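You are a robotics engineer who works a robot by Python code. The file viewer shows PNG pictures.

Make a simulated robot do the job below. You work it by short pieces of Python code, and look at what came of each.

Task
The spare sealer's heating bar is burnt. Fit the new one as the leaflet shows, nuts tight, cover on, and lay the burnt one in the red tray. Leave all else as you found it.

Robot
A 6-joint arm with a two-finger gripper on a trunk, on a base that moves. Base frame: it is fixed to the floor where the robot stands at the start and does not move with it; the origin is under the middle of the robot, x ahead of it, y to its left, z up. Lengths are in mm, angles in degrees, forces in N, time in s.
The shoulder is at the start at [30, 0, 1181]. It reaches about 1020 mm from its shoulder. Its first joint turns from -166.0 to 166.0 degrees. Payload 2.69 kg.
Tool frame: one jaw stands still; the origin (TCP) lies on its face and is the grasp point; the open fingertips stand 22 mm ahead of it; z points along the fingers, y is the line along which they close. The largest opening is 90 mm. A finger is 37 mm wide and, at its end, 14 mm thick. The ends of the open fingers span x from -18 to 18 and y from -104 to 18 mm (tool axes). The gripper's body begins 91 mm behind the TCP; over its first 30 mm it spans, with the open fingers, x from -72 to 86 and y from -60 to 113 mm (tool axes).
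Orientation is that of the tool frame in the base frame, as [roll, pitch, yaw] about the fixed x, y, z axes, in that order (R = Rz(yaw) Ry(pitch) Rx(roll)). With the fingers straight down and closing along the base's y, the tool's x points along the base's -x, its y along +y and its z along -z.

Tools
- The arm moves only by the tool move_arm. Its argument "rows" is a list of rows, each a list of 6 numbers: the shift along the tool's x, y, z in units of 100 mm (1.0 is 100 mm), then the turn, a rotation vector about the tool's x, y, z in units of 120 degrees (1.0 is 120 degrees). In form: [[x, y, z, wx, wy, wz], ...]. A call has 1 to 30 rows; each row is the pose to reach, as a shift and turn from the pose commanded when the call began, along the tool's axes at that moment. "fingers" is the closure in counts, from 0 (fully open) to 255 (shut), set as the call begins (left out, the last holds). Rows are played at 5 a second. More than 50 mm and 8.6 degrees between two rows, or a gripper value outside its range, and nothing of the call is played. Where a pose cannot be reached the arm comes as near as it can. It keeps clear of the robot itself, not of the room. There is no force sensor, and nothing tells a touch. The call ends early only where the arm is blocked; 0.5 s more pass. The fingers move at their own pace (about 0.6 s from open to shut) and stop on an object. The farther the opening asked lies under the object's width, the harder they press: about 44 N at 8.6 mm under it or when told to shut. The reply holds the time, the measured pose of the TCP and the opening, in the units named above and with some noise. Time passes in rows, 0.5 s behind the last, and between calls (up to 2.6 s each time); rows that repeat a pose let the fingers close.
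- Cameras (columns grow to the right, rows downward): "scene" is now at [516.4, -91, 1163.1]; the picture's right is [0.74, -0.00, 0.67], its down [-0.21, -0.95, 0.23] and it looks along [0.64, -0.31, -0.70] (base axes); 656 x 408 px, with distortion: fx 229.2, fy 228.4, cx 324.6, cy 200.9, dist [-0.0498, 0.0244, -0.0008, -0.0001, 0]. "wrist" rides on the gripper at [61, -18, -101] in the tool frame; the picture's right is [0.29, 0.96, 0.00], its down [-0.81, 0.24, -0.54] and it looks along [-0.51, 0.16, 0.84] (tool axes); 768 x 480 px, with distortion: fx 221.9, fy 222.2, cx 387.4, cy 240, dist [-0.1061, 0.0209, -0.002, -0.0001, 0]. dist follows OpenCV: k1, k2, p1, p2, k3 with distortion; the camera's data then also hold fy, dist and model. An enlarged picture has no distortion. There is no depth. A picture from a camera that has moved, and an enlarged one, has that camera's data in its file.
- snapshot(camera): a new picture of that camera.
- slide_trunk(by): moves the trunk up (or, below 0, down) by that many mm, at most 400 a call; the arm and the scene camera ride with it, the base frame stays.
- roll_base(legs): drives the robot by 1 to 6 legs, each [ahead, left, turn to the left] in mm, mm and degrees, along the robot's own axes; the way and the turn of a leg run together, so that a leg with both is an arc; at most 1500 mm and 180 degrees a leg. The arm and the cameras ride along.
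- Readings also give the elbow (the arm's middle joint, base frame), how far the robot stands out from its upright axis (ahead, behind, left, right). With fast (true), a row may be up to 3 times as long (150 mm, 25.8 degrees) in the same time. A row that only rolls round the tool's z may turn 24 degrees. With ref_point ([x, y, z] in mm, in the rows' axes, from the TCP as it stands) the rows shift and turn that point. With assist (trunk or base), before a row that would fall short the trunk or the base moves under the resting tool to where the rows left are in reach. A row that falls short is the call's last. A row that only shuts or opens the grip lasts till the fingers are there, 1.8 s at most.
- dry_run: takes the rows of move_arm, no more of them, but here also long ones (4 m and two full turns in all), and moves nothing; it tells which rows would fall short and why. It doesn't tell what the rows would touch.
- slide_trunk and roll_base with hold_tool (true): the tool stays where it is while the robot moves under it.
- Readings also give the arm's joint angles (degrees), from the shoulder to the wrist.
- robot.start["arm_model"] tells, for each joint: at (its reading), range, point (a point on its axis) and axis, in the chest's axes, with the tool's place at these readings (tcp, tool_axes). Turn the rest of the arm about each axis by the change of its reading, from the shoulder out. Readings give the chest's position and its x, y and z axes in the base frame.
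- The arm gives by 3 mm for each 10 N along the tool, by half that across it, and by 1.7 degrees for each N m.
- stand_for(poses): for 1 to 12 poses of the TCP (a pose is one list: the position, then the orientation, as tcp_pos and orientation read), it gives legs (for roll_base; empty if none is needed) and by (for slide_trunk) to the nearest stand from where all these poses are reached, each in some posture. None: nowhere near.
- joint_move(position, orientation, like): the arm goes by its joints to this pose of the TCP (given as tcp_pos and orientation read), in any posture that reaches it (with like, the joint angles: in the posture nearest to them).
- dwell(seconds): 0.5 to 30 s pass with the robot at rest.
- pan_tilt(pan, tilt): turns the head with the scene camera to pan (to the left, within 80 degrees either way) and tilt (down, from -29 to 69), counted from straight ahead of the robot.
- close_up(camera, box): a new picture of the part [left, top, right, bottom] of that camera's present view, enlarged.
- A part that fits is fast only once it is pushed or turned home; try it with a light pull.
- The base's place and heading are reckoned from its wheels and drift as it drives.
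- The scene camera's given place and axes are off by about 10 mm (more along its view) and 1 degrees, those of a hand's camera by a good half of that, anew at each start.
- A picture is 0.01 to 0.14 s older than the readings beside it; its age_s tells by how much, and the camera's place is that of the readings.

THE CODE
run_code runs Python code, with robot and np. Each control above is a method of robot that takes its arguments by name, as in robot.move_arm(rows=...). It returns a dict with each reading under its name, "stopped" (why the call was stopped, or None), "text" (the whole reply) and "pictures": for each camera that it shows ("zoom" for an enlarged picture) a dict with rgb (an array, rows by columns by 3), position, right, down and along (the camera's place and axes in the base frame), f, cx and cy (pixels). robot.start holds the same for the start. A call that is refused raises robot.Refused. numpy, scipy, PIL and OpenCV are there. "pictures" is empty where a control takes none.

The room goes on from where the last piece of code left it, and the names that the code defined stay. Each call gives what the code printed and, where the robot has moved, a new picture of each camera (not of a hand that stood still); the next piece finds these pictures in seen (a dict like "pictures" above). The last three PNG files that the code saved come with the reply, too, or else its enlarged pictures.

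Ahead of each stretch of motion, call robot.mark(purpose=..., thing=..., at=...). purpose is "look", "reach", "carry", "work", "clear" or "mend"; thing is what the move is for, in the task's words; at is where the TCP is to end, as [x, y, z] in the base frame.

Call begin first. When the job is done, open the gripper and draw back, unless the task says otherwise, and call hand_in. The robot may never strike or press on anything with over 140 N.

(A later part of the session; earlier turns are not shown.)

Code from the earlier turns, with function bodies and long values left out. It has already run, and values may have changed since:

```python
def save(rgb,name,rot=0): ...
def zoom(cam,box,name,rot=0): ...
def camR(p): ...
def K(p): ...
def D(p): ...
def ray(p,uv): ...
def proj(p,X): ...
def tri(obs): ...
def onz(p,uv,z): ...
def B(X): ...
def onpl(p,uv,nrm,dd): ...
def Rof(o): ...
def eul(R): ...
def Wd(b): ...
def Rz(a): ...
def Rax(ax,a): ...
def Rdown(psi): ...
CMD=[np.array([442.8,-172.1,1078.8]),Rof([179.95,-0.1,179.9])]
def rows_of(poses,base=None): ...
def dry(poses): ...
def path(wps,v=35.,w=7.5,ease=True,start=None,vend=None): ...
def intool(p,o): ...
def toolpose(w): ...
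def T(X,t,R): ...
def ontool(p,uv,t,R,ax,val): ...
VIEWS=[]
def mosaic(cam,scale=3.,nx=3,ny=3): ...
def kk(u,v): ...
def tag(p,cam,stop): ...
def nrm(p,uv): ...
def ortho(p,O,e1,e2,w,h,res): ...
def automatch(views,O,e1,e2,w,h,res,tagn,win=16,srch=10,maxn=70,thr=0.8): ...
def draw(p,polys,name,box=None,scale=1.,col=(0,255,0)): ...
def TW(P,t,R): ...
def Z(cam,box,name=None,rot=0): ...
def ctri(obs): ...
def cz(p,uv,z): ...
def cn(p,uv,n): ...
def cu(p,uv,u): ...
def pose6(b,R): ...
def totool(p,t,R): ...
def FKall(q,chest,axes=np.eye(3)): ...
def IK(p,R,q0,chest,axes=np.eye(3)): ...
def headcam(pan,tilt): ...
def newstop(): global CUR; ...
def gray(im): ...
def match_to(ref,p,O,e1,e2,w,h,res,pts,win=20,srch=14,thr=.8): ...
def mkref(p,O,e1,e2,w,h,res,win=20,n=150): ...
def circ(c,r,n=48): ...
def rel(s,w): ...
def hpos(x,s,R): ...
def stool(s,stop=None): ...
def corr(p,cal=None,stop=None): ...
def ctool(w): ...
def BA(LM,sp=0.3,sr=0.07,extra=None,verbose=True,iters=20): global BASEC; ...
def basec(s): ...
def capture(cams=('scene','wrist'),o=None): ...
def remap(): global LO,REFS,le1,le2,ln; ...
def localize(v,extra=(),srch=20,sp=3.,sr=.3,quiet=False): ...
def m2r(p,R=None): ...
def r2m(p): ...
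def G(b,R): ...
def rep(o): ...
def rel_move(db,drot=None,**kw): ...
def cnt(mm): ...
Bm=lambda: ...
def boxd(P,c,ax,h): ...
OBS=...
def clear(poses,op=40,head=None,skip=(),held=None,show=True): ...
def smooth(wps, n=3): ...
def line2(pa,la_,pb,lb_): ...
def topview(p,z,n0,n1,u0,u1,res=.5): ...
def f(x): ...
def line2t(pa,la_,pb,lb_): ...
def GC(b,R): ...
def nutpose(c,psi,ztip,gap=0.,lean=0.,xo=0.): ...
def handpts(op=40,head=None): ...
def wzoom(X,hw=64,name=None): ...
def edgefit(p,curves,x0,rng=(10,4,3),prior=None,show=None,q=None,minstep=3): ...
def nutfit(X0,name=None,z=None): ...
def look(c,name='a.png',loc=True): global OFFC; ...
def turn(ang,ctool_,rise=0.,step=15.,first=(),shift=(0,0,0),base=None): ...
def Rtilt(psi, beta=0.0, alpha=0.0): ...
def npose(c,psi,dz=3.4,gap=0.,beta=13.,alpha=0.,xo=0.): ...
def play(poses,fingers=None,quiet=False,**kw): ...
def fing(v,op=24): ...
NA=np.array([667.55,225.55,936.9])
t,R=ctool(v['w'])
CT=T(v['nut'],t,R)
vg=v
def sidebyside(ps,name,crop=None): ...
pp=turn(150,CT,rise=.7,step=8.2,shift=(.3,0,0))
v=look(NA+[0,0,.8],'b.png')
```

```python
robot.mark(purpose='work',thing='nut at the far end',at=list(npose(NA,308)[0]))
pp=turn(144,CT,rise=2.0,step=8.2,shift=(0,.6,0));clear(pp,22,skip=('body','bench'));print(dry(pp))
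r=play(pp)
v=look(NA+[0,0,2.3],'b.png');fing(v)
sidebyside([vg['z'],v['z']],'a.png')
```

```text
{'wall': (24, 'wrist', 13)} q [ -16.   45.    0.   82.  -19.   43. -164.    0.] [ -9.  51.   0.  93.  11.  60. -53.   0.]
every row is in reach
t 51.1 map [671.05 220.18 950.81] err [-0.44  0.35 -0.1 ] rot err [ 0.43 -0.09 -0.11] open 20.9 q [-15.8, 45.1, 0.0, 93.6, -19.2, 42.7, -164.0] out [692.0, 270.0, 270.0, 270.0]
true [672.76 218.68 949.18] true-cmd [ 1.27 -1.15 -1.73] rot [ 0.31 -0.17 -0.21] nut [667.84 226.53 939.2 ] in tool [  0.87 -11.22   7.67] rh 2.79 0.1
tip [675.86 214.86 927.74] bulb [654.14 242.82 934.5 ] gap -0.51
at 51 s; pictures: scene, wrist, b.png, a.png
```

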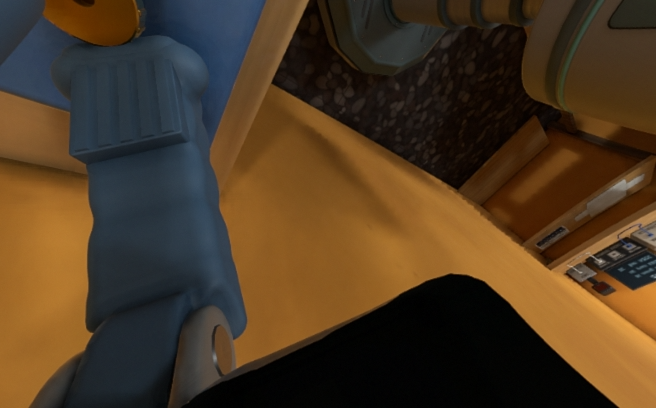

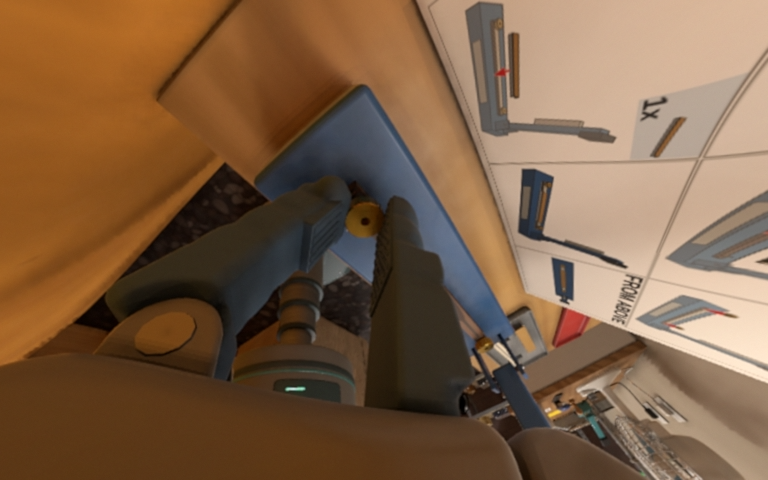

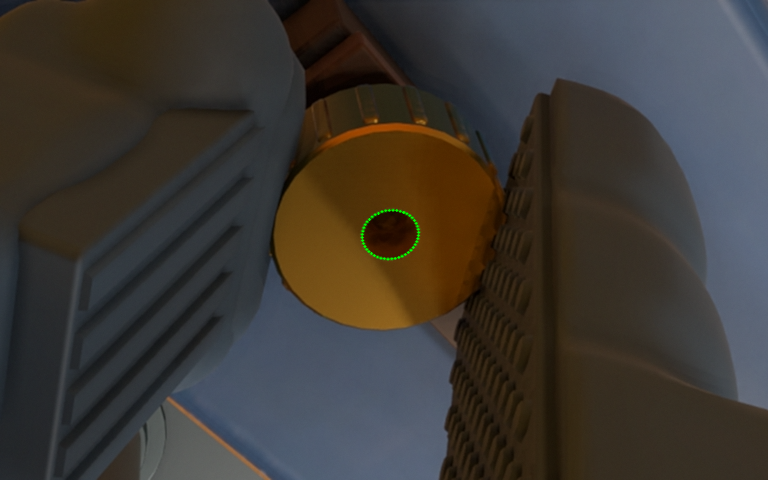

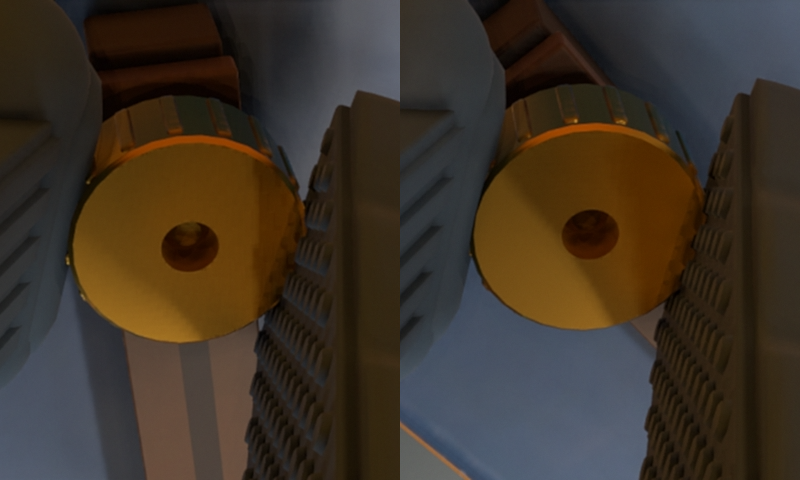

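```python
def swing(c,a0,a1,step=8.3,**kw):
    n=int(np.ceil(abs(a1-a0)/step));return [npose(c,a,**kw) for a in np.linspace(a0,a1,n+1)[1:]]
NA=np.array([667.45,225.8,938.1]);OFFC=np.array([1.3,-1.1,-.3])
robot.mark(purpose='reach',thing='nut at the far end',at=list(npose(NA,-20)[0]))
pp=[npose(NA,308,3.5,0.5),npose(NA,306,2.5,3)]+swing(NA,306,-12,dz=2,gap=3)+[npose(NA,-18,3,2.2),npose(NA,-20,4,1.5)]
clear(pp,36,skip=('body','bench'))
r=play(pp,fingers=cnt(35))
v=look(NA,'b.png');fing(v)
```

```text
{'wall': (25, 'cam', 42)} q [ -16.   42.    0.   83.  -20.   24. -164.    0.] [ -7.  50.   0. 101.  21.  60. 165.   0.]
t 60.6 map [676.37 221.25 948.5 ] err [-0.19 -1.85 -0.64] rot err [ 0.12 -0.06 -0.01] open 34.7 q [-15.0, 43.0, 0.0, 98.4, -20.6, 33.1, 165.6] out [691.0, 270.0, 270.0, 270.0]
true [677.01 221.2  947.9 ] true-cmd [ 0.44 -1.9  -1.23] rot [-0.02 -0.01 -0.02] nut [667.46 225.84 938.1 ] in tool [  1.09 -12.5    7.17] rh 2.82 0.11
tip [681.67 219.5  926.47] bulb [648.39 231.63 933.16] gap 0.78
at 61 s; pictures: scene, wrist, b.png
```

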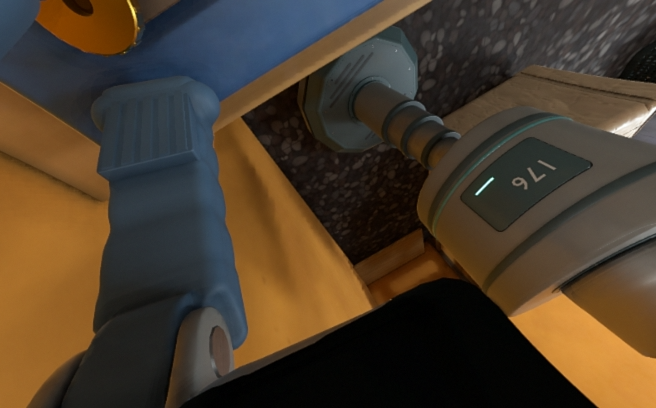

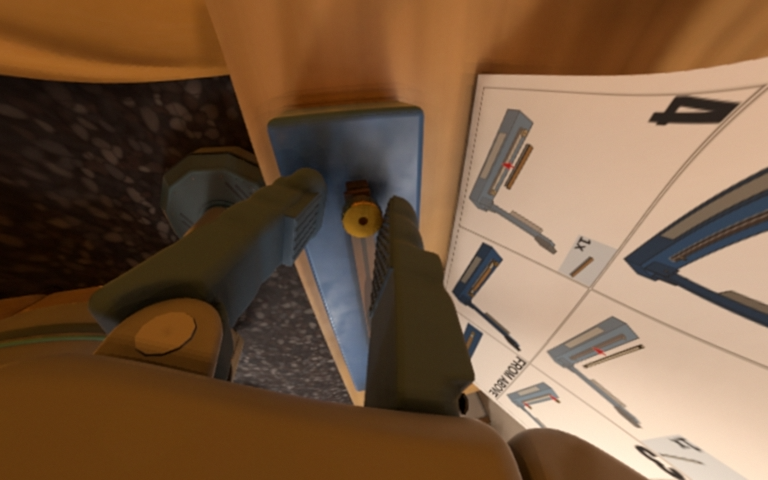

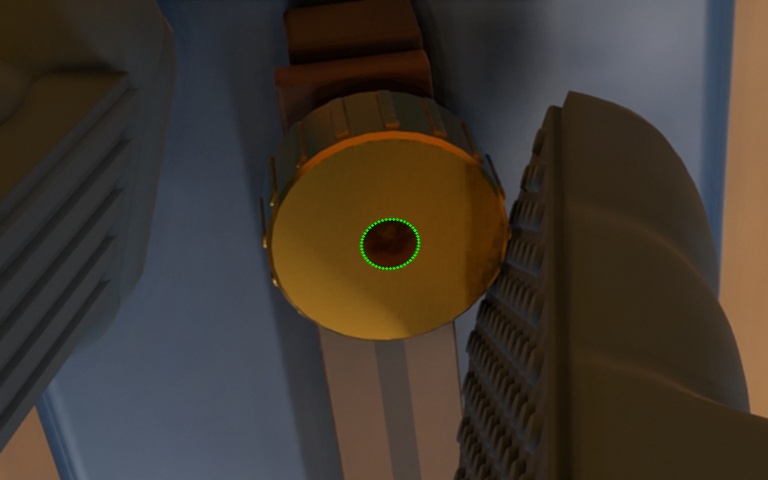

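```python
def stroke(c,a0,a1,rise,dz,step=8.3,gap=-.3,**kw):
    A=[a0+np.sign(a1-a0)*4];n=int(np.ceil((abs(a1-a0)-7)/step));A+=list(np.linspace(A[0],a1-np.sign(a1-a0)*3,n+1)[1:])+[a1]
    return [npose(np.array(c)+[0,0,rise*(a-a0)/(a1-a0)],a,dz=dz,gap=gap,**kw) for a in A]
OFFC=np.array([.9,-1.5,-1.0])
robot.mark(purpose='work',thing='nut at the far end',at=list(npose(NA,308)[0]))
p1=npose(NA,-20,4.8,0)
r=play([p1,p1,p1]+stroke(NA,-20,308,3.0,4.6),fingers=cnt(13))
v=look(NA+[0,0,1.3],'b.png');fing(v)
```

```text
t 70.4 map [672.84 221.32 951.2 ] err [ 0.52  1.42 -1.03] rot err [ 0.21 -0.22  0.29] open 21.2 q [-15.8, 45.2, 0.0, 93.2, -19.2, 43.0, -164.3] out [693.0, 270.0, 270.0, 270.0]
true [673.45 219.26 949.86] true-cmd [ 1.12 -0.64 -2.37] rot [ 0.05 -0.16  0.12] nut [667.59 226.25 939.4 ] in tool [ -0.32 -11.24   8.13] rh 2.8 0.15
tip [676.56 215.39 928.43] bulb [654.68 243.24 935.1 ] gap -0.48
at 70 s; pictures: scene, wrist, b.png
```

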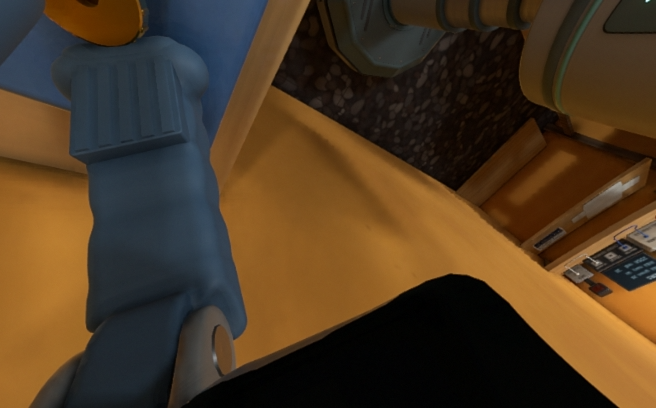

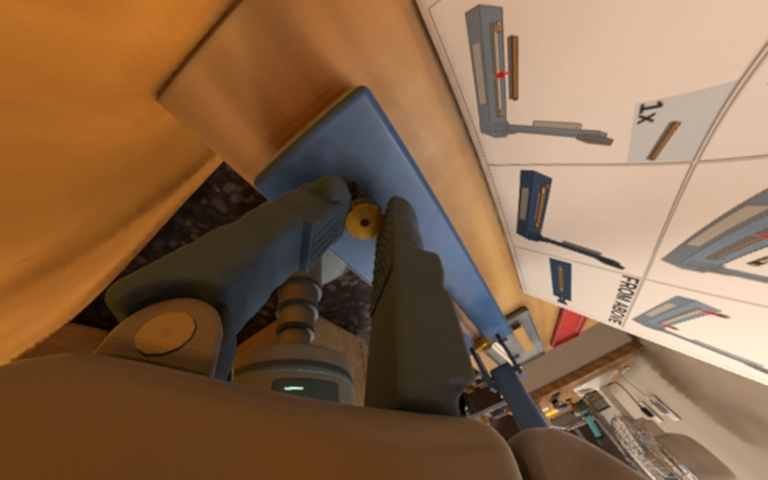

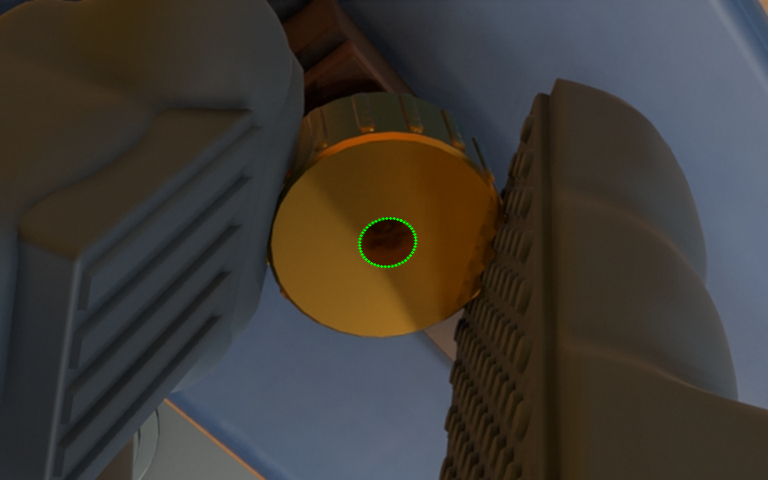

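```python
Zs=Z('scene',[20,0,140,75],'a.png')
vs=VIEWS[-1]
def cands(p,X,zs):
    return [B(onz(corr(p),proj(corr(p),[X])[0],z)) for z in zs]
print(cands(v['z'],v['nut'],(938,939,940,941)))
P=[(circ(Wd(c),11.5),col) for c,col in zip(cands(v['z'],v['nut'],(938,939.5,941)),[(255,0,0),(0,255,0),(0,255,255)])]
draw(Zs,P,'b.png',[50,0,600,330],1.5)
x,e,n=edgefit(v['z'],lambda x:[circ(x[:3],2.8,40),circ(x[:3],11.5,80)],v['nut'],rng=(3,2),show='c.png');print(B(x),e)
x,e,n=edgefit(vg['z'],lambda x:[circ(x[:3],2.8,40),circ(x[:3],11.5,80)],vg['nut'],rng=(3,2));print('first',B(x),e)
```

```text
[array([667.2 , 225.46, 938.  ]), array([667.48, 226.02, 939.  ]), array([667.76, 226.59, 940.  ]), array([668.03, 227.15, 941.  ])]
[667.34 225.77 938.58] 0.2997077049898795
first [667.64 225.64 937.18] 0.24859597718340137
at 70 s; pictures: a.png, b.png, c.png
```

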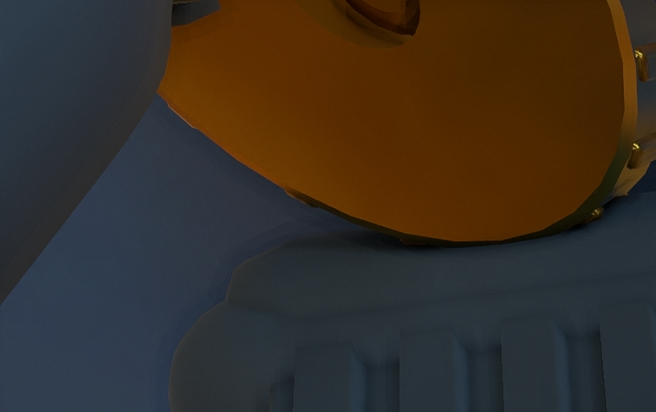

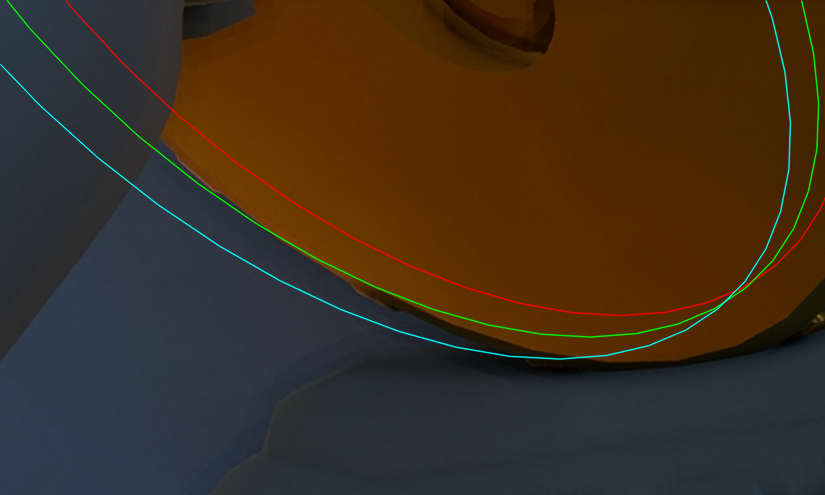

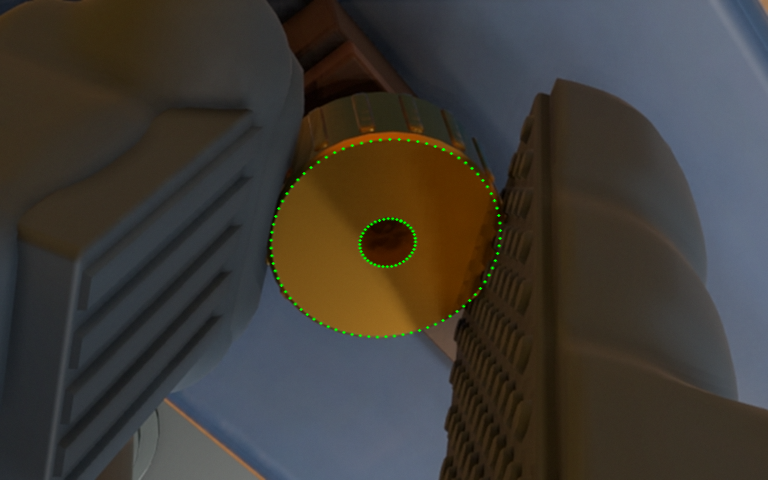

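```python
def nutz(v):
    x,e,n=edgefit(v['z'],lambda x:[circ(x[:3],2.8,40),circ(x[:3],11.5,80)],v['nut'],rng=(4,3,2));print('free fit',B(x),round(e,2));return B(x)
r=play([rel_move([0,0,1.2]),rel_move([0,0,2.5])])
v=look(np.array([667.4,225.8,939.2]),'b.png');fing(v);nutz(v)
```

```text
t 70.8 map [672.84 221.32 951.2 ] err [ 0.52  1.42 -3.53] rot err [ 0.21 -0.22  0.29] open 21.2 q [-15.8, 45.1, 0.0, 93.3, -19.2, 43.0, -164.3] out [693.0, 270.0, 270.0, 270.0]
true [673.46 219.28 949.87] true-cmd [ 1.13 -0.62 -4.86] rot [ 0.06 -0.14  0.18] nut [667.53 226.16 939.2 ] in tool [ -0.44 -11.24   8.35] rh 2.81 0.1
tip [676.57 215.41 928.44] bulb [654.66 243.25 935.12] gap -0.48
free fit [667.31 225.74 938.48] 0.26
at 71 s; pictures: scene, wrist, b.png
```

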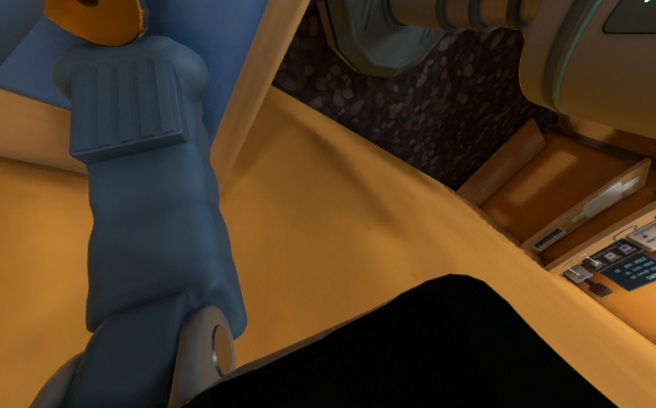

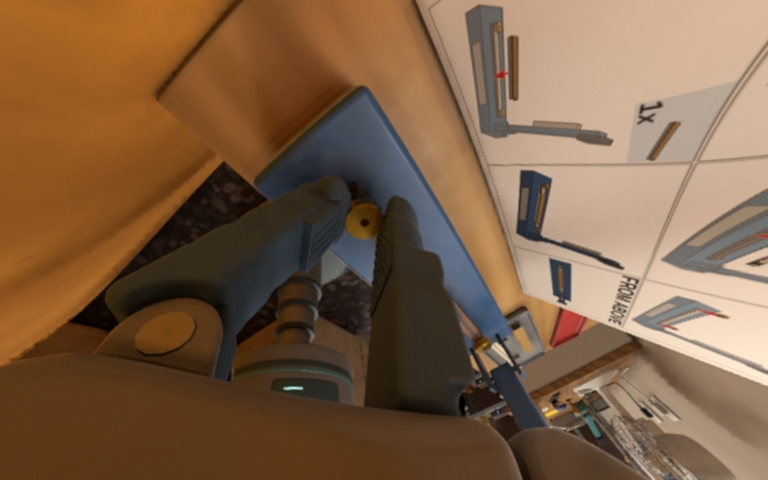

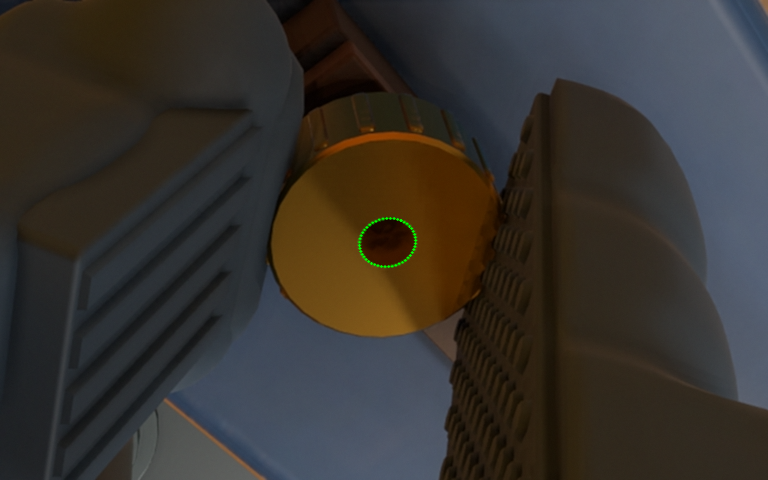

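```python
def cycleA(c,bias=2.0):
    global OFFC
    OFFC=np.array([1.1,-.8,-1.0])
    robot.mark(purpose='reach',thing='nut at the far end',at=list(npose(c,-20)[0]))
    pp=[npose(c,308,3.5,0.5),npose(c,306,2.5,3)]+swing(c,306,-12,dz=2.2,gap=3)
    OFFC=np.array([.5,-1.8,-1.1]);pp+=[npose(c,-18,3.6,2.0),npose(c,-20,4.8,.6)]
    r=play(pp,fingers=cnt(35),quiet=True)
    v=look(c,'a.png');fing(v);t,R=ctool(v['w']);x=T(v['nut'],t,R)
    if abs(x[0])>2.5 or not -14.2<x[1]<-11 or not 5<x[2]<8.8: print('check');return v
    robot.mark(purpose='work',thing='nut at the far end',at=list(npose(c,308)[0]))
    OFFC=np.array([.8,-1.5,-1.1]);p1=npose(c,-20,4.8,0)
    r=play([p1,p1,p1]+stroke(c,-20,308,.73+bias,4.8),fingers=cnt(13))
    v=look(c+[0,0,.73],'b.png');fing(v);nutz(v);return v
NA=np.array([667.4,225.75,938.5])
v=cycleA(NA,2.5)
```

```text
true [677.08 221.77 948.93] true-cmd [ 0.45 -2.24 -0.6 ] rot [ 0.1  -0.01  0.2 ] nut [667.42 225.65 938.5 ] in tool [  0.36 -12.48   7.83] rh 2.82 0.11
tip [681.74 220.13 927.49] bulb [648.42 232.11 934.21] gap 0.76
t 90.1 map [671.67 219.04 951.01] err [-0.73 -0.78 -1.76] rot err [ 0.18  0.14 -0.01] open 21.3 q [-15.8, 45.1, 0.0, 93.2, -18.8, 43.2, -164.5] out [693.0, 270.0, 270.0, 270.0]
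true [673.2  219.13 950.43] true-cmd [ 0.8  -0.68 -2.34] rot [ 0.2   0.07 -0.08] nut [667.22 225.76 939.23] in tool [ -0.66 -11.17   8.94] rh 2.82 0.08
tip [676.22 215.3  928.97] bulb [654.46 243.22 935.8 ] gap -0.57
free fit [667.2  225.75 939.24] 0.27
at 90 s; pictures: scene, wrist, a.png, b.png
```

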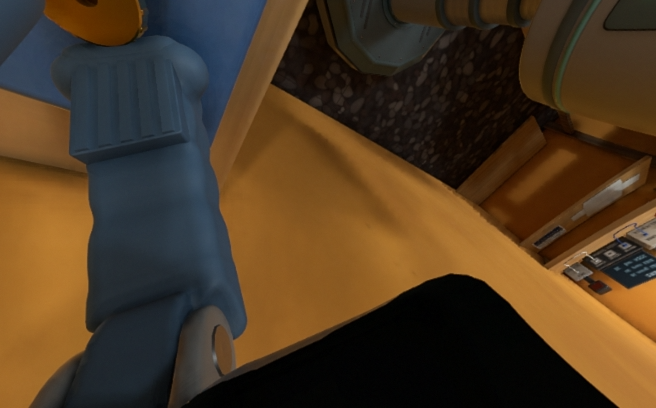

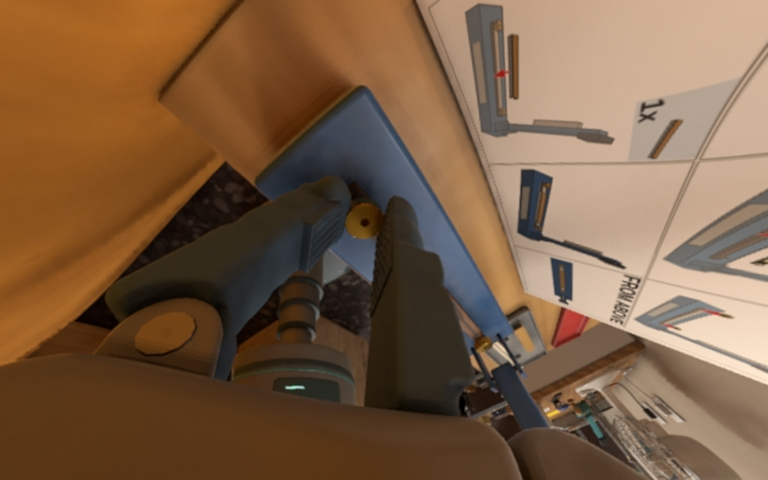

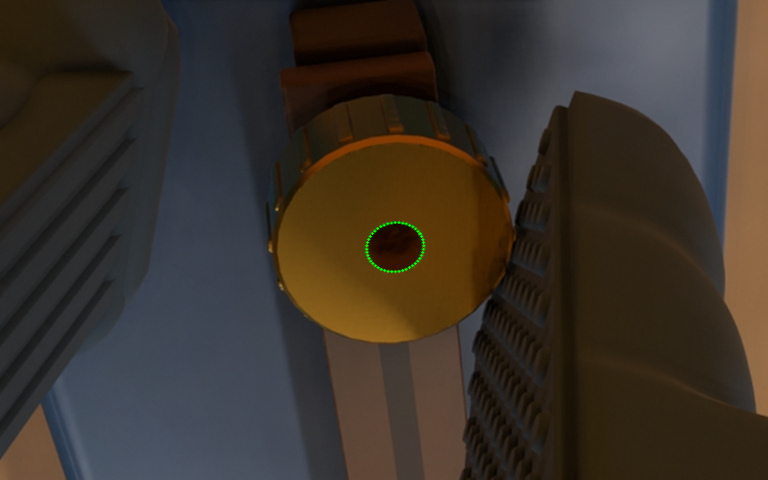

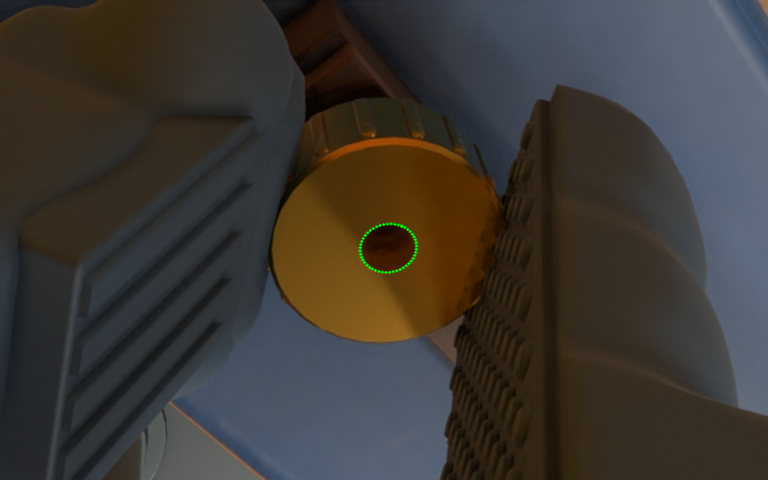

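```python
NA=np.array([667.3,225.7,939.2])
v=cycleA(NA,3.0)
```

```text
true [677.56 222.83 950.69] true-cmd [ 1.03 -1.12  0.46] rot [ 0.09 -0.01 -0.03] nut [667.27 225.61 939.2 ] in tool [ -0.94 -12.93   8.81] rh 2.82 0.06
tip [682.22 221.17 929.25] bulb [648.94 233.29 935.97] gap 1.2
check
at 99 s; pictures: scene, wrist, a.png
```

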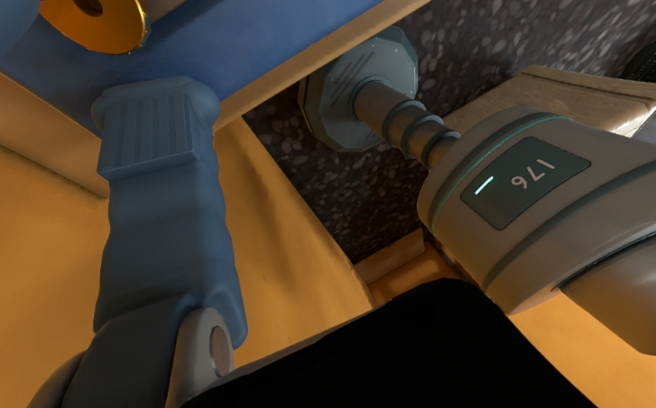

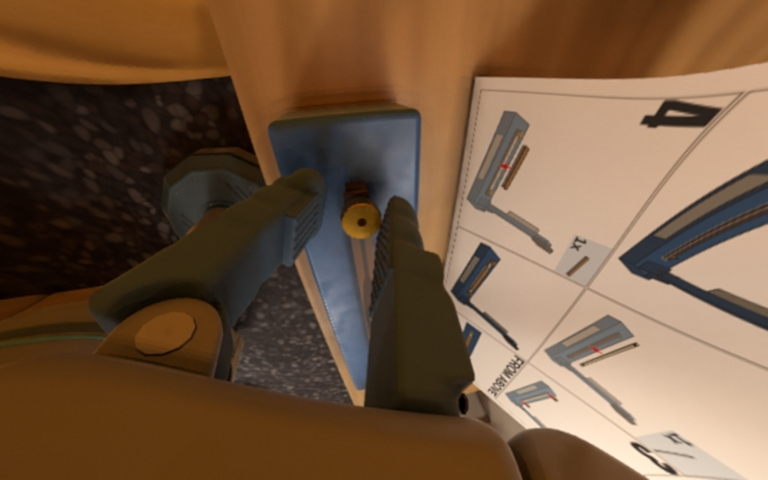

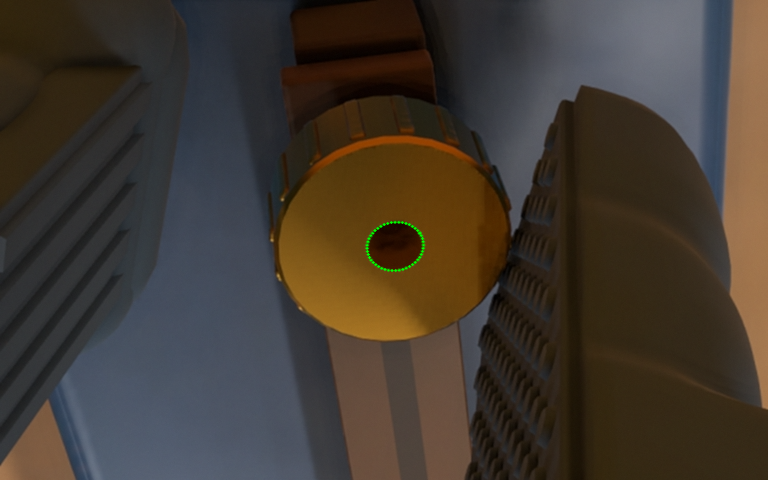

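```python
robot.mark(purpose='work',thing='nut at the far end',at=list(npose(NA,308)[0]))
OFFC=np.array([1.0,-1.2,.3]);p1=npose(NA,-20,5.2,0)
r=play([p1],quiet=True)
OFFC=np.array([1.0,-1.2,-.3])
r=play([p1,p1]+stroke(NA,-20,308,.73+3.0,5.0),fingers=cnt(13))
v=look(NA+[0,0,.73],'b.png');fing(v);nutz(v)
```

```text
t 109.4 map [670.72 218.72 951.41] err [-1.41 -0.71 -1.56] rot err [0.32 0.13 0.09] open 21.0 q [-15.7, 45.0, 0.0, 93.5, -18.8, 43.0, -164.6] out [692.0, 270.0, 270.0, 270.0]
true [671.87 218.23 950.42] true-cmd [-0.26 -1.19 -2.54] rot [ 0.24  0.09 -0.08] nut [666.7  225.78 939.93] in tool [  0.54 -11.22   8.22] rh 2.83 0.14
tip [674.88 214.42 928.96] bulb [653.13 242.33 935.82] gap -0.52
free fit [666.63 225.7  939.82] 0.28
at 109 s; pictures: scene, wrist, b.png
```

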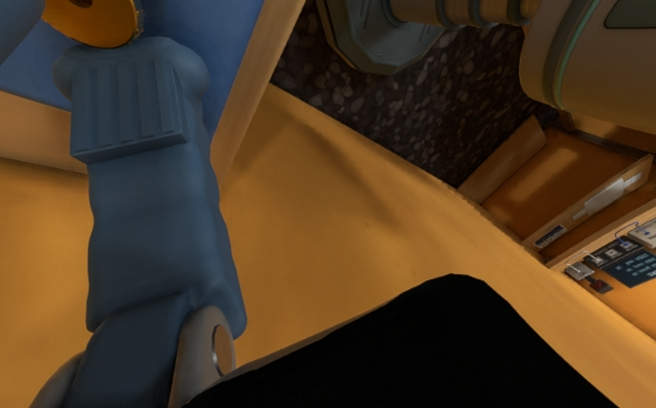

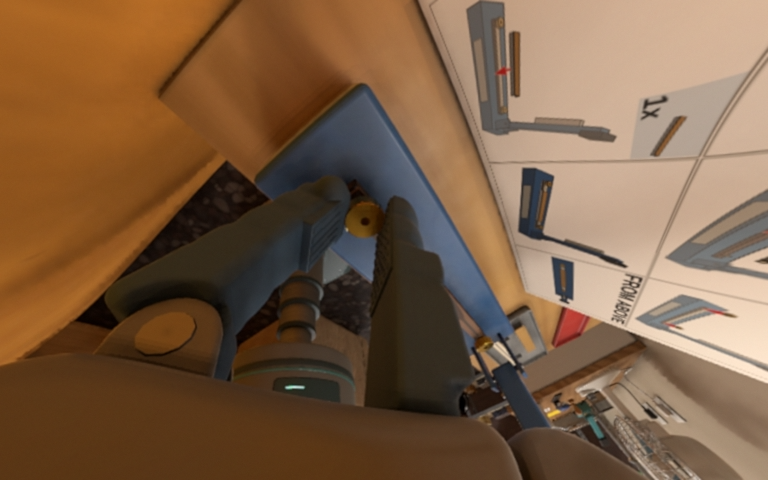

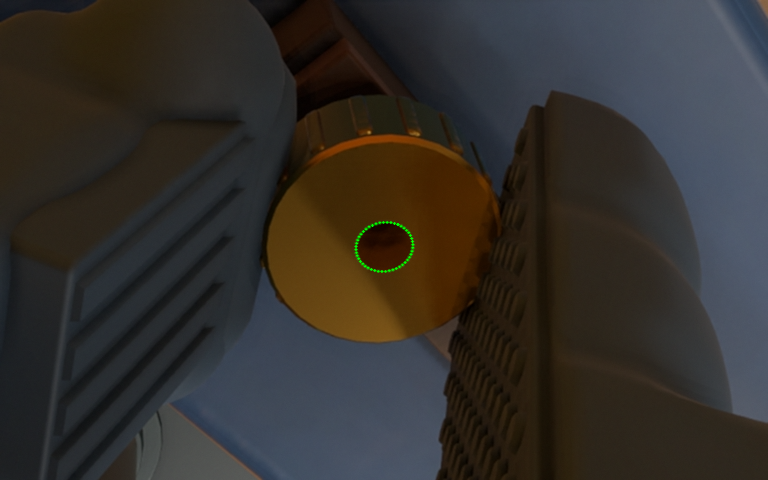

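```python
NA=np.array([666.65,225.75,939.85]);OFFC=np.array([.8,-1.2,-.6])
U=dict(beta=0.)
robot.mark(purpose='reach',thing='nut at the far end',at=list(npose(NA,-40,0,**U)[0]))
pp=[npose(NA,308,3.5,0.5),npose(NA,304,2,3,beta=10),npose(NA,297,.5,3,beta=6.5),npose(NA,290,-1,3,beta=3),npose(NA,283,-2.5,3,beta=0)]
p2=swing(NA,283,-25,step=22,dz=-2.5,gap=3,**U)+[npose(NA,-36,-1.5,2.2,**U),npose(NA,-40,-.3,1.0,**U)]
clear(pp+p2,35,skip=('body','bench'))
try:
    r=play(pp+p2,fingers=cnt(35))
    v=look(NA,'a.png');fing(v)
except robot.Refused as e: print('refused',e)
```

```text
{'wall': (6, 'head', 12)} q [ -16.   44.    0.   89.  -19.   40. -166.    0.] [-10.  47.   0.  96.   0.  44. 164.   0.]
refused row 6 steps farther than a row can; nothing moved
at 109 s; pictures: scene, wrist
```

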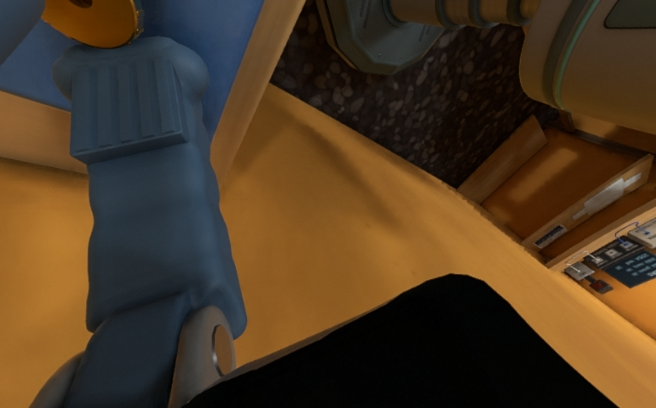

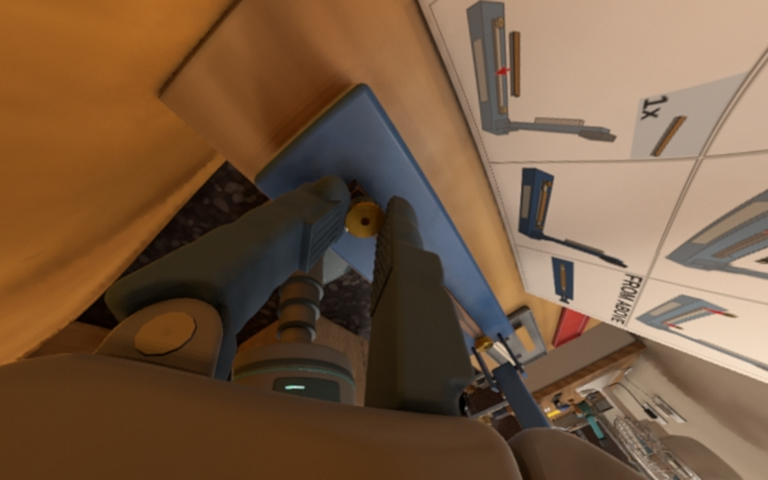

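```python
def cycleA(c,bias=3.0,dz=5.2):
    global OFFC
    OFFC=np.array([.9,-1.0,-.8])
    robot.mark(purpose='reach',thing='nut at the far end',at=list(npose(c,-20)[0]))
    pp=[npose(c,308,3.5,0.5),npose(c,306,2.5,3)]+swing(c,306,-12,dz=2.5,gap=3)
    OFFC=np.array([.7,-1.7,-.5]);pp+=[npose(c,-18,dz-1,2.0),npose(c,-20,dz,.7)]
    r=play(pp,fingers=cnt(35),quiet=True)
    v=look(c,'a.png');fing(v);t,R=ctool(v['w']);x=T(v['nut'],t,R)
    if abs(x[0])>3 or not -15<x[1]<-11 or not 4<x[2]<8.9: print('check');return v,None
    c=B(v['nut']);OFFC=.5*B(t-r2m(CMD[0]))+.5*np.array([.9,-1.2,-.5])
    robot.mark(purpose='work',thing='nut at the far end',at=list(npose(c,308)[0]))
    p1=npose(c,-20,dz,0)
    r=play([p1,p1,p1]+stroke(c,-20,308,.73+bias,dz),fingers=cnt(13))
    v=look(c+[0,0,.73],'b.png');fing(v);return v,nutz(v)
v,cc=cycleA(NA)
```

```text
true [677.14 221.94 948.96] true-cmd [ 1.27 -1.9  -0.92] rot [ 0.07 -0.12 -0.24] nut [666.78 225.64 939.85] in tool [ -0.13 -12.77   6.39] rh 2.82 0.16
tip [681.82 220.26 927.53] bulb [648.58 232.5  934.19] gap 1.05
t 128.7 map [669.98 218.17 952.91] err [-1.57 -1.51 -0.91] rot err [0.18 0.14 0.49] open 21.6 q [-15.7, 44.8, 0.0, 93.5, -18.8, 43.2, -165.0] out [691.0, 270.0, 270.0, 270.0]
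true [672.03 217.83 952.76] true-cmd [ 0.48 -1.85 -1.06] rot [0.12 0.1  0.35] nut [665.73 223.83 940.58] in tool [ -1.22 -11.11   9.96] rh 2.9 0.13
tip [675.06 213.99 931.31] bulb [653.1  241.75 938.12] gap -0.63
free fit [666.38 225.21 943.07] 0.3
at 129 s; pictures: scene, wrist, a.png, b.png
```

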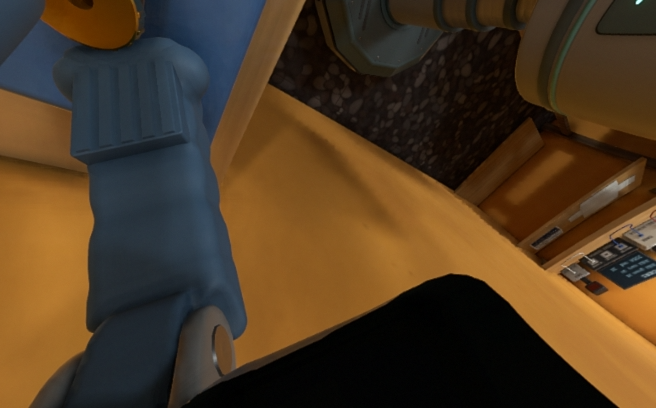

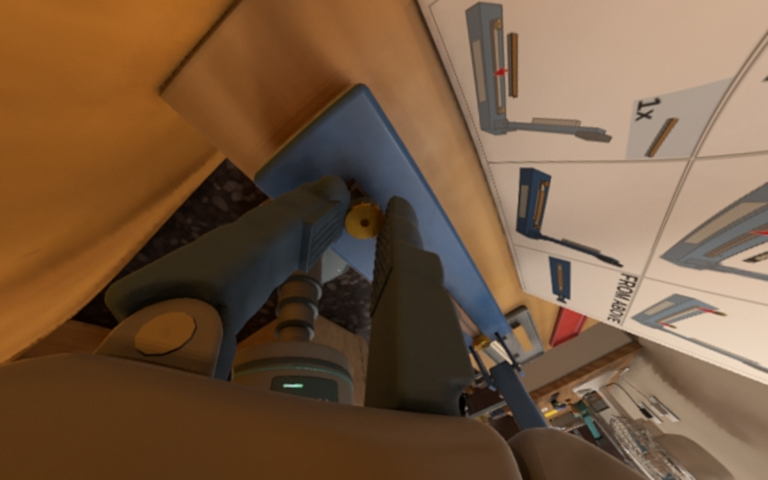

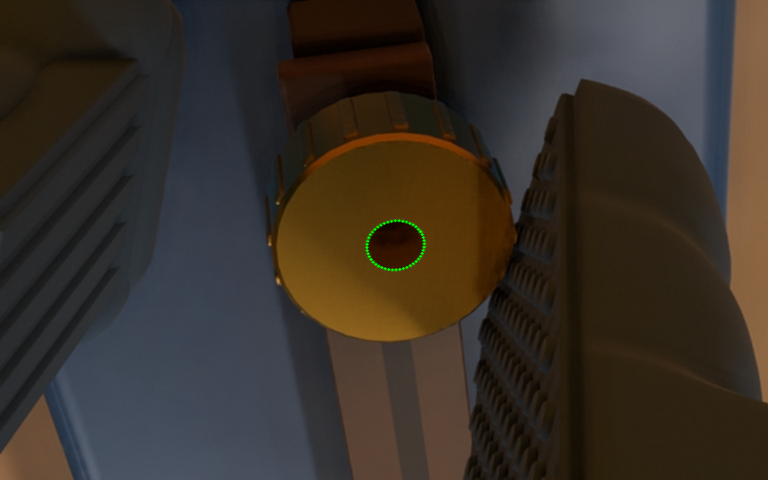

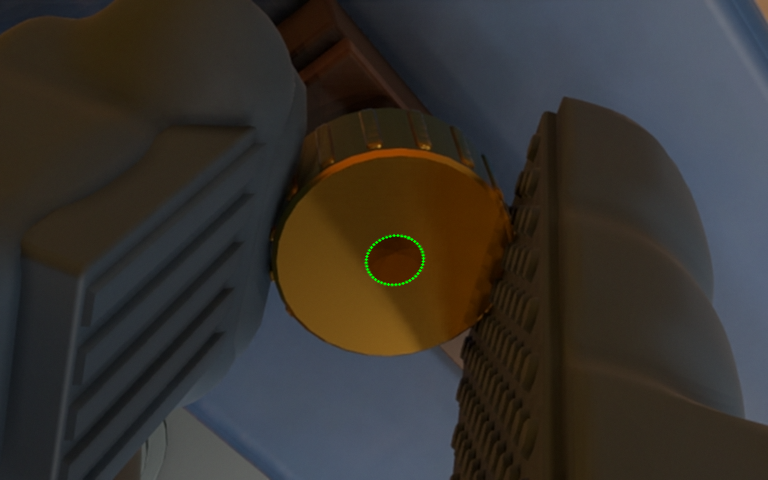

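```python
robot.mark(purpose='carry',thing='nut from the far end',at=list(GC([741,140,878],Rdown(90))[0]))
r=play([rel_move([0,0,z]) for z in (2,5,10,18,28)])
def circn(c,nrm_,r,n=60):
    nrm_=np.array(nrm_,float);nrm_/=np.linalg.norm(nrm_);a=np.cross(nrm_,[1,0,0]);a/=np.linalg.norm(a);b=np.cross(nrm_,a);t=np.linspace(0,2*np.pi,n+1)
    return np.array(c)+r*(np.outer(np.cos(t),a)+np.outer(np.sin(t),b))
def nutpose6(v,name=None,n0=(0,0)):
    x,e,n=edgefit(v['z'],lambda x:[circn(x[:3],[x[3],x[4],1],2.8,40),circn(x[:3],[x[3],x[4],1],11.5,90)],[*v['nut'],*n0],rng=(5,3,2),show=name)
    t,R=ctool(v['w']);nn=np.array([x[3],x[4],1]);nn/=np.linalg.norm(nn)
    print('nut',B(x[:3]),'tilt(n,u)',np.degrees(B(nn)[:2]),'tool',T(x[:3],t,R),'axis in tool',np.degrees((R.T@nn)[:2]),round(e,2));return x[:3],nn
_=nutpose6(vg);_=nutpose6(v)
v=look(cc+[0,0,28],'a.png');_=nutpose6(v,'a.png')
wzoom(Wd([666.6,225.7,928]),64,'b.png');Z('scene',[0,0,200,125],'c.png');
```

```text
t 130.0 map [671.08 216.58 983.41] err [-0.52 -3.12  1.59] rot err [ 0.09 -0.06  0.29] open 21.6 q [-15.6, 42.0, 0.0, 93.5, -18.2, 45.9, -166.0] out [690.0, 270.0, 270.0, 270.0]
nut [667.65 225.5  936.95] tilt(n,u) [-0.22  0.22] tool [  0.23 -11.23   8.69] axis in tool [ 0.21 12.61] 0.25
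nut [666.42 225.29 943.23] tilt(n,u) [-0.23 -0.14] tool [  0.23 -11.22   7.22] axis in tool [-0.27 12.7 ] 0.32
true [671.94 215.69 982.48] true-cmd [ 0.34 -4.01  0.66] rot [ 0.07 -0.06  0.21] nut [665.86 222.14 971.07] in tool [ -0.81 -11.17   9.13] rh 2.89 0.12
nut [666.36 223.25 973.13] tilt(n,u) [ 0.08 -0.47] tool [  0.28 -11.25   7.  ] axis in tool [-0.13 13.27] 0.34
at 130 s; pictures: scene, wrist, a.png, b.png, c.png
```

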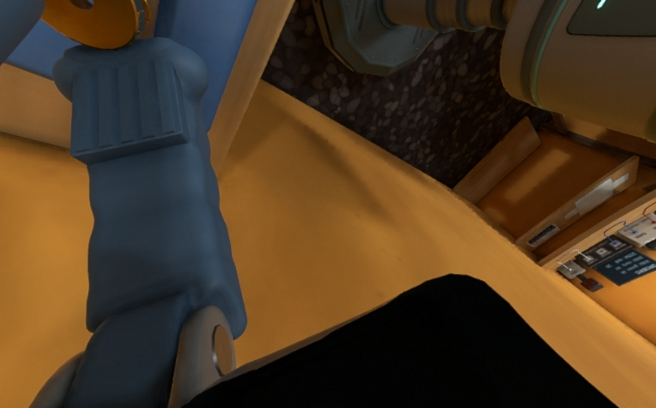

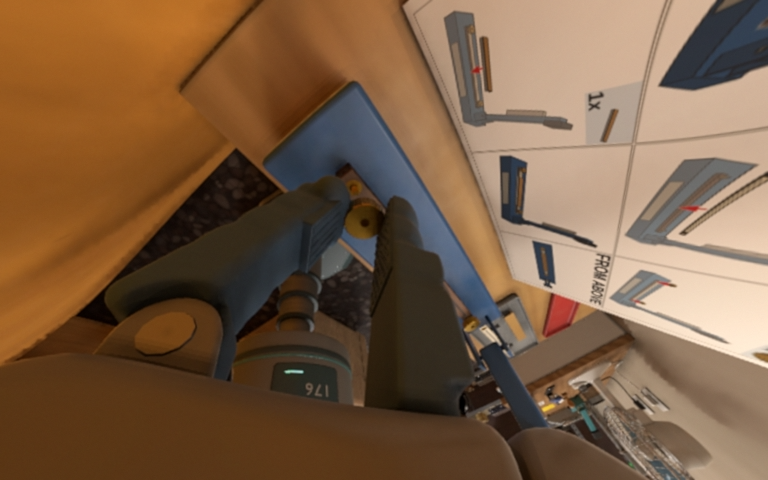

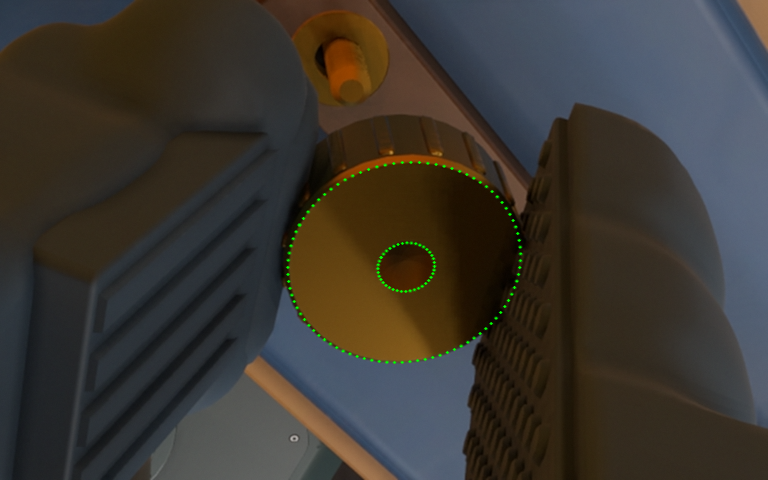

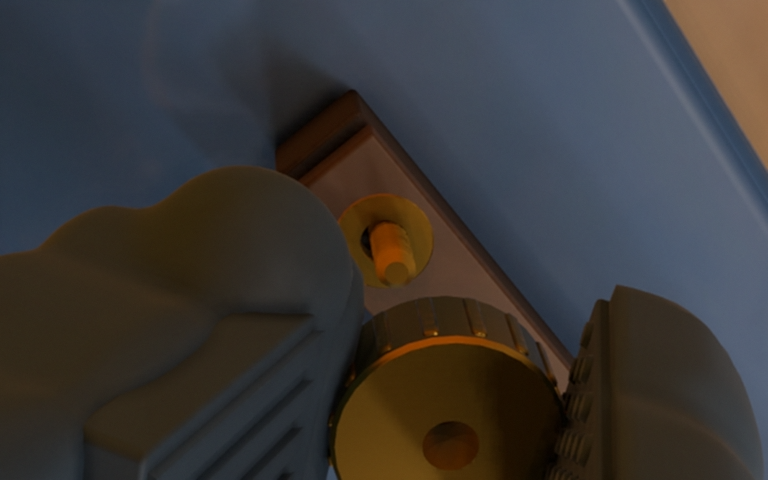

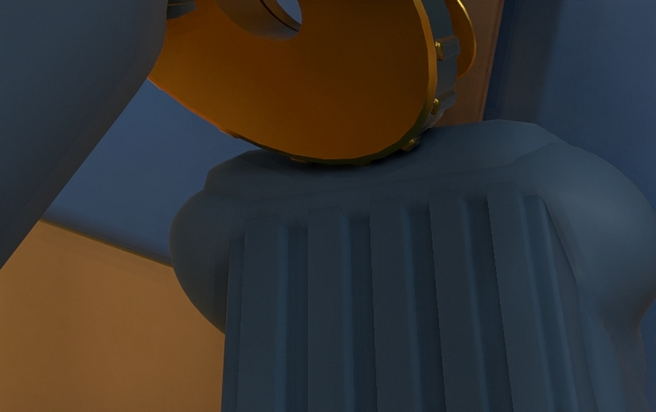

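```python
_hp2=handpts
def handpts(op=40,head=None):
    P,r_,nm=_hp2(op,head); r_=r_.copy(); r_[-1]=52;r_[-2]=48; return P,r_,nm
OBS['bench']=([870,-100,828.5],np.eye(3),[275,460,25.5])
def quick(pose,op=30,skip=('bench','body')):
    P,r_,nm=handpts(op);p,R=pose;wr=p-R[:,2]*238;sh=np.array([117,-185,1181.]);el=(wr+sh)/2+[0,0,270]
    fa=np.array([wr+(el-wr)*s for s in np.linspace(.1,.8,6)])
    X=np.r_[P@R.T+p,fa]@Bm().T;rr=np.r_[r_,np.full(6,52.)];nn=nm+['forearm']*6;best=(1e9,)
    for k_,(c,ax,h) in OBS.items():
        if k_ in skip: continue
        d=boxd(X,np.array(c),ax,np.array(h))-rr;j=d.argmin()
        if d[j]<best[0]: best=(round(float(d[j])),k_,nn[j])
    return best
for psi in (90,270): print(psi,quick(npose([741,150,867],psi,5.2),skip=('bench','body')),quick(npose([741,150,867],psi,5.2),skip=('bench',)))
NB=np.array([667.3,-35.1,937.1]);ps=np.arange(-60,320,10)
for beta in (8,13,20,28):
    for alpha in (-30,-24,-18,-12,0,12,18,24,30):
        c=np.array([quick(npose(NB,a,4,2,beta,alpha))[0] for a in ps])
        print(beta,alpha,''.join('#' if d>=14 else '+' if d>=6 else '.' for d in c))
print('     ',ps[0],ps[-1])
```

```text
90 (16, 'leaflet', 'jaw') (4, 'body', 'finger')
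270 (14, 'leaflet', 'cam') (4, 'body', 'finger')
8 -30 ##########+++.....................+###
8 -24 +#########++........................+#
8 -18 ..+#######++..........................
8 -12 ....+####++...........................
8 0 ........+.............................
8 12 ...........................++.........
8 18 .......................++++###+.......
8 24 .....................+##########+.....
8 30 ..................+++############+....
13 -30 ##########++.....................+####
13 -24 ##########++.......................+##
13 -18 .+#######++..........................+
13 -12 ....++###++...........................
13 0 ......................................
13 12 ..........................+##+........
13 18 .......................++######+......
13 24 .....................+##########+.....
13 30 ...................++#############+...
20 -30 ##########+.....................+#####
20 -24 #########++......................+####
20 -18 #########++........................+##
20 -12 ..+++####+............................
20 0 ......................................
20 12 ........................+#####++......
20 18 .......................+########+.....
20 24 .....................+############+...
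20 30 ....................+##############+..
28 -30 #########++..................++#######
28 -24 #########++...................+#######
28 -18 #########+.....................+######
28 -12 ########++.....................+######
28 0 ++.........................+++++####++
28 12 ......................+############+..
28 18 ......................#############+..
28 24 +...................++##############+.
28 30 ++..................++##############++
      -60 310
at 130 s; pictures: none, as the robot has not moved
```

```python
def holdpose(c,psi,ct,beta=13.,alpha=0.):
    R=Rtilt(psi,beta,alpha);return GC(np.array(c,float)-Bm()@R@np.array(ct,float),R)
CTA=np.array([.28,-11.25,7.0]);OFFC=np.array([.6,-1.2,-.3])
PA=np.array([742,150,867.2])
robot.mark(purpose='carry',thing='nut from the far end',at=list(holdpose(PA,270,CTA)[0]))
wp=[holdpose([700,190,975],290,CTA),holdpose([741,150,950],270,CTA),holdpose([741,150,915],270,CTA),holdpose([741,150,885],270,CTA)]
pp=path(smooth(wp,2),v=22,w=7);clear(pp,22,skip=('bench',))
r=play(pp)
v=look(np.array([741,150,885.]),'a.png');_=nutpose6(v);fing(v)
Z('wrist',[230,110,510,330],'b.png');
```

```text
{'body': (4, 'finger', 8), 'wall': (34, 'cam', 0), 'leaflet': (22, 'cam', 9)} q [ -15.   43.    0.   81.  -18.   47. -164.    0.] [  -5.   56.    0.   91.  -14.   55. -141.    0.]
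t 132.4 map [740.04 140.07 893.14] err [-0.06 -1.74 -1.51] rot err [ 0.16 -0.   -0.01] open 21.6 q [-5.3, 55.6, 0.0, 82.1, -15.0, 49.2, -140.4] out [747.0, 270.0, 270.0, 270.0]
true [741.1  136.88 892.26] true-cmd [ 0.98 -4.93 -2.39] rot [-0.01 -0.18 -0.14] nut [747.38 148.02 885.  ] in tool [  6.23 -12.51   4.58] rh 2.36 1.16
nut [747.69 148.04 885.41] tilt(n,u) [-3.4   0.82] tool [  6.54 -12.44   4.18] axis in tool [-3.22 12.09] 0.87
tip [741.15 131.92 870.83] bulb [741.22 167.34 877.53] gap 0.78
at 132 s; pictures: scene, wrist, a.png, b.png
```

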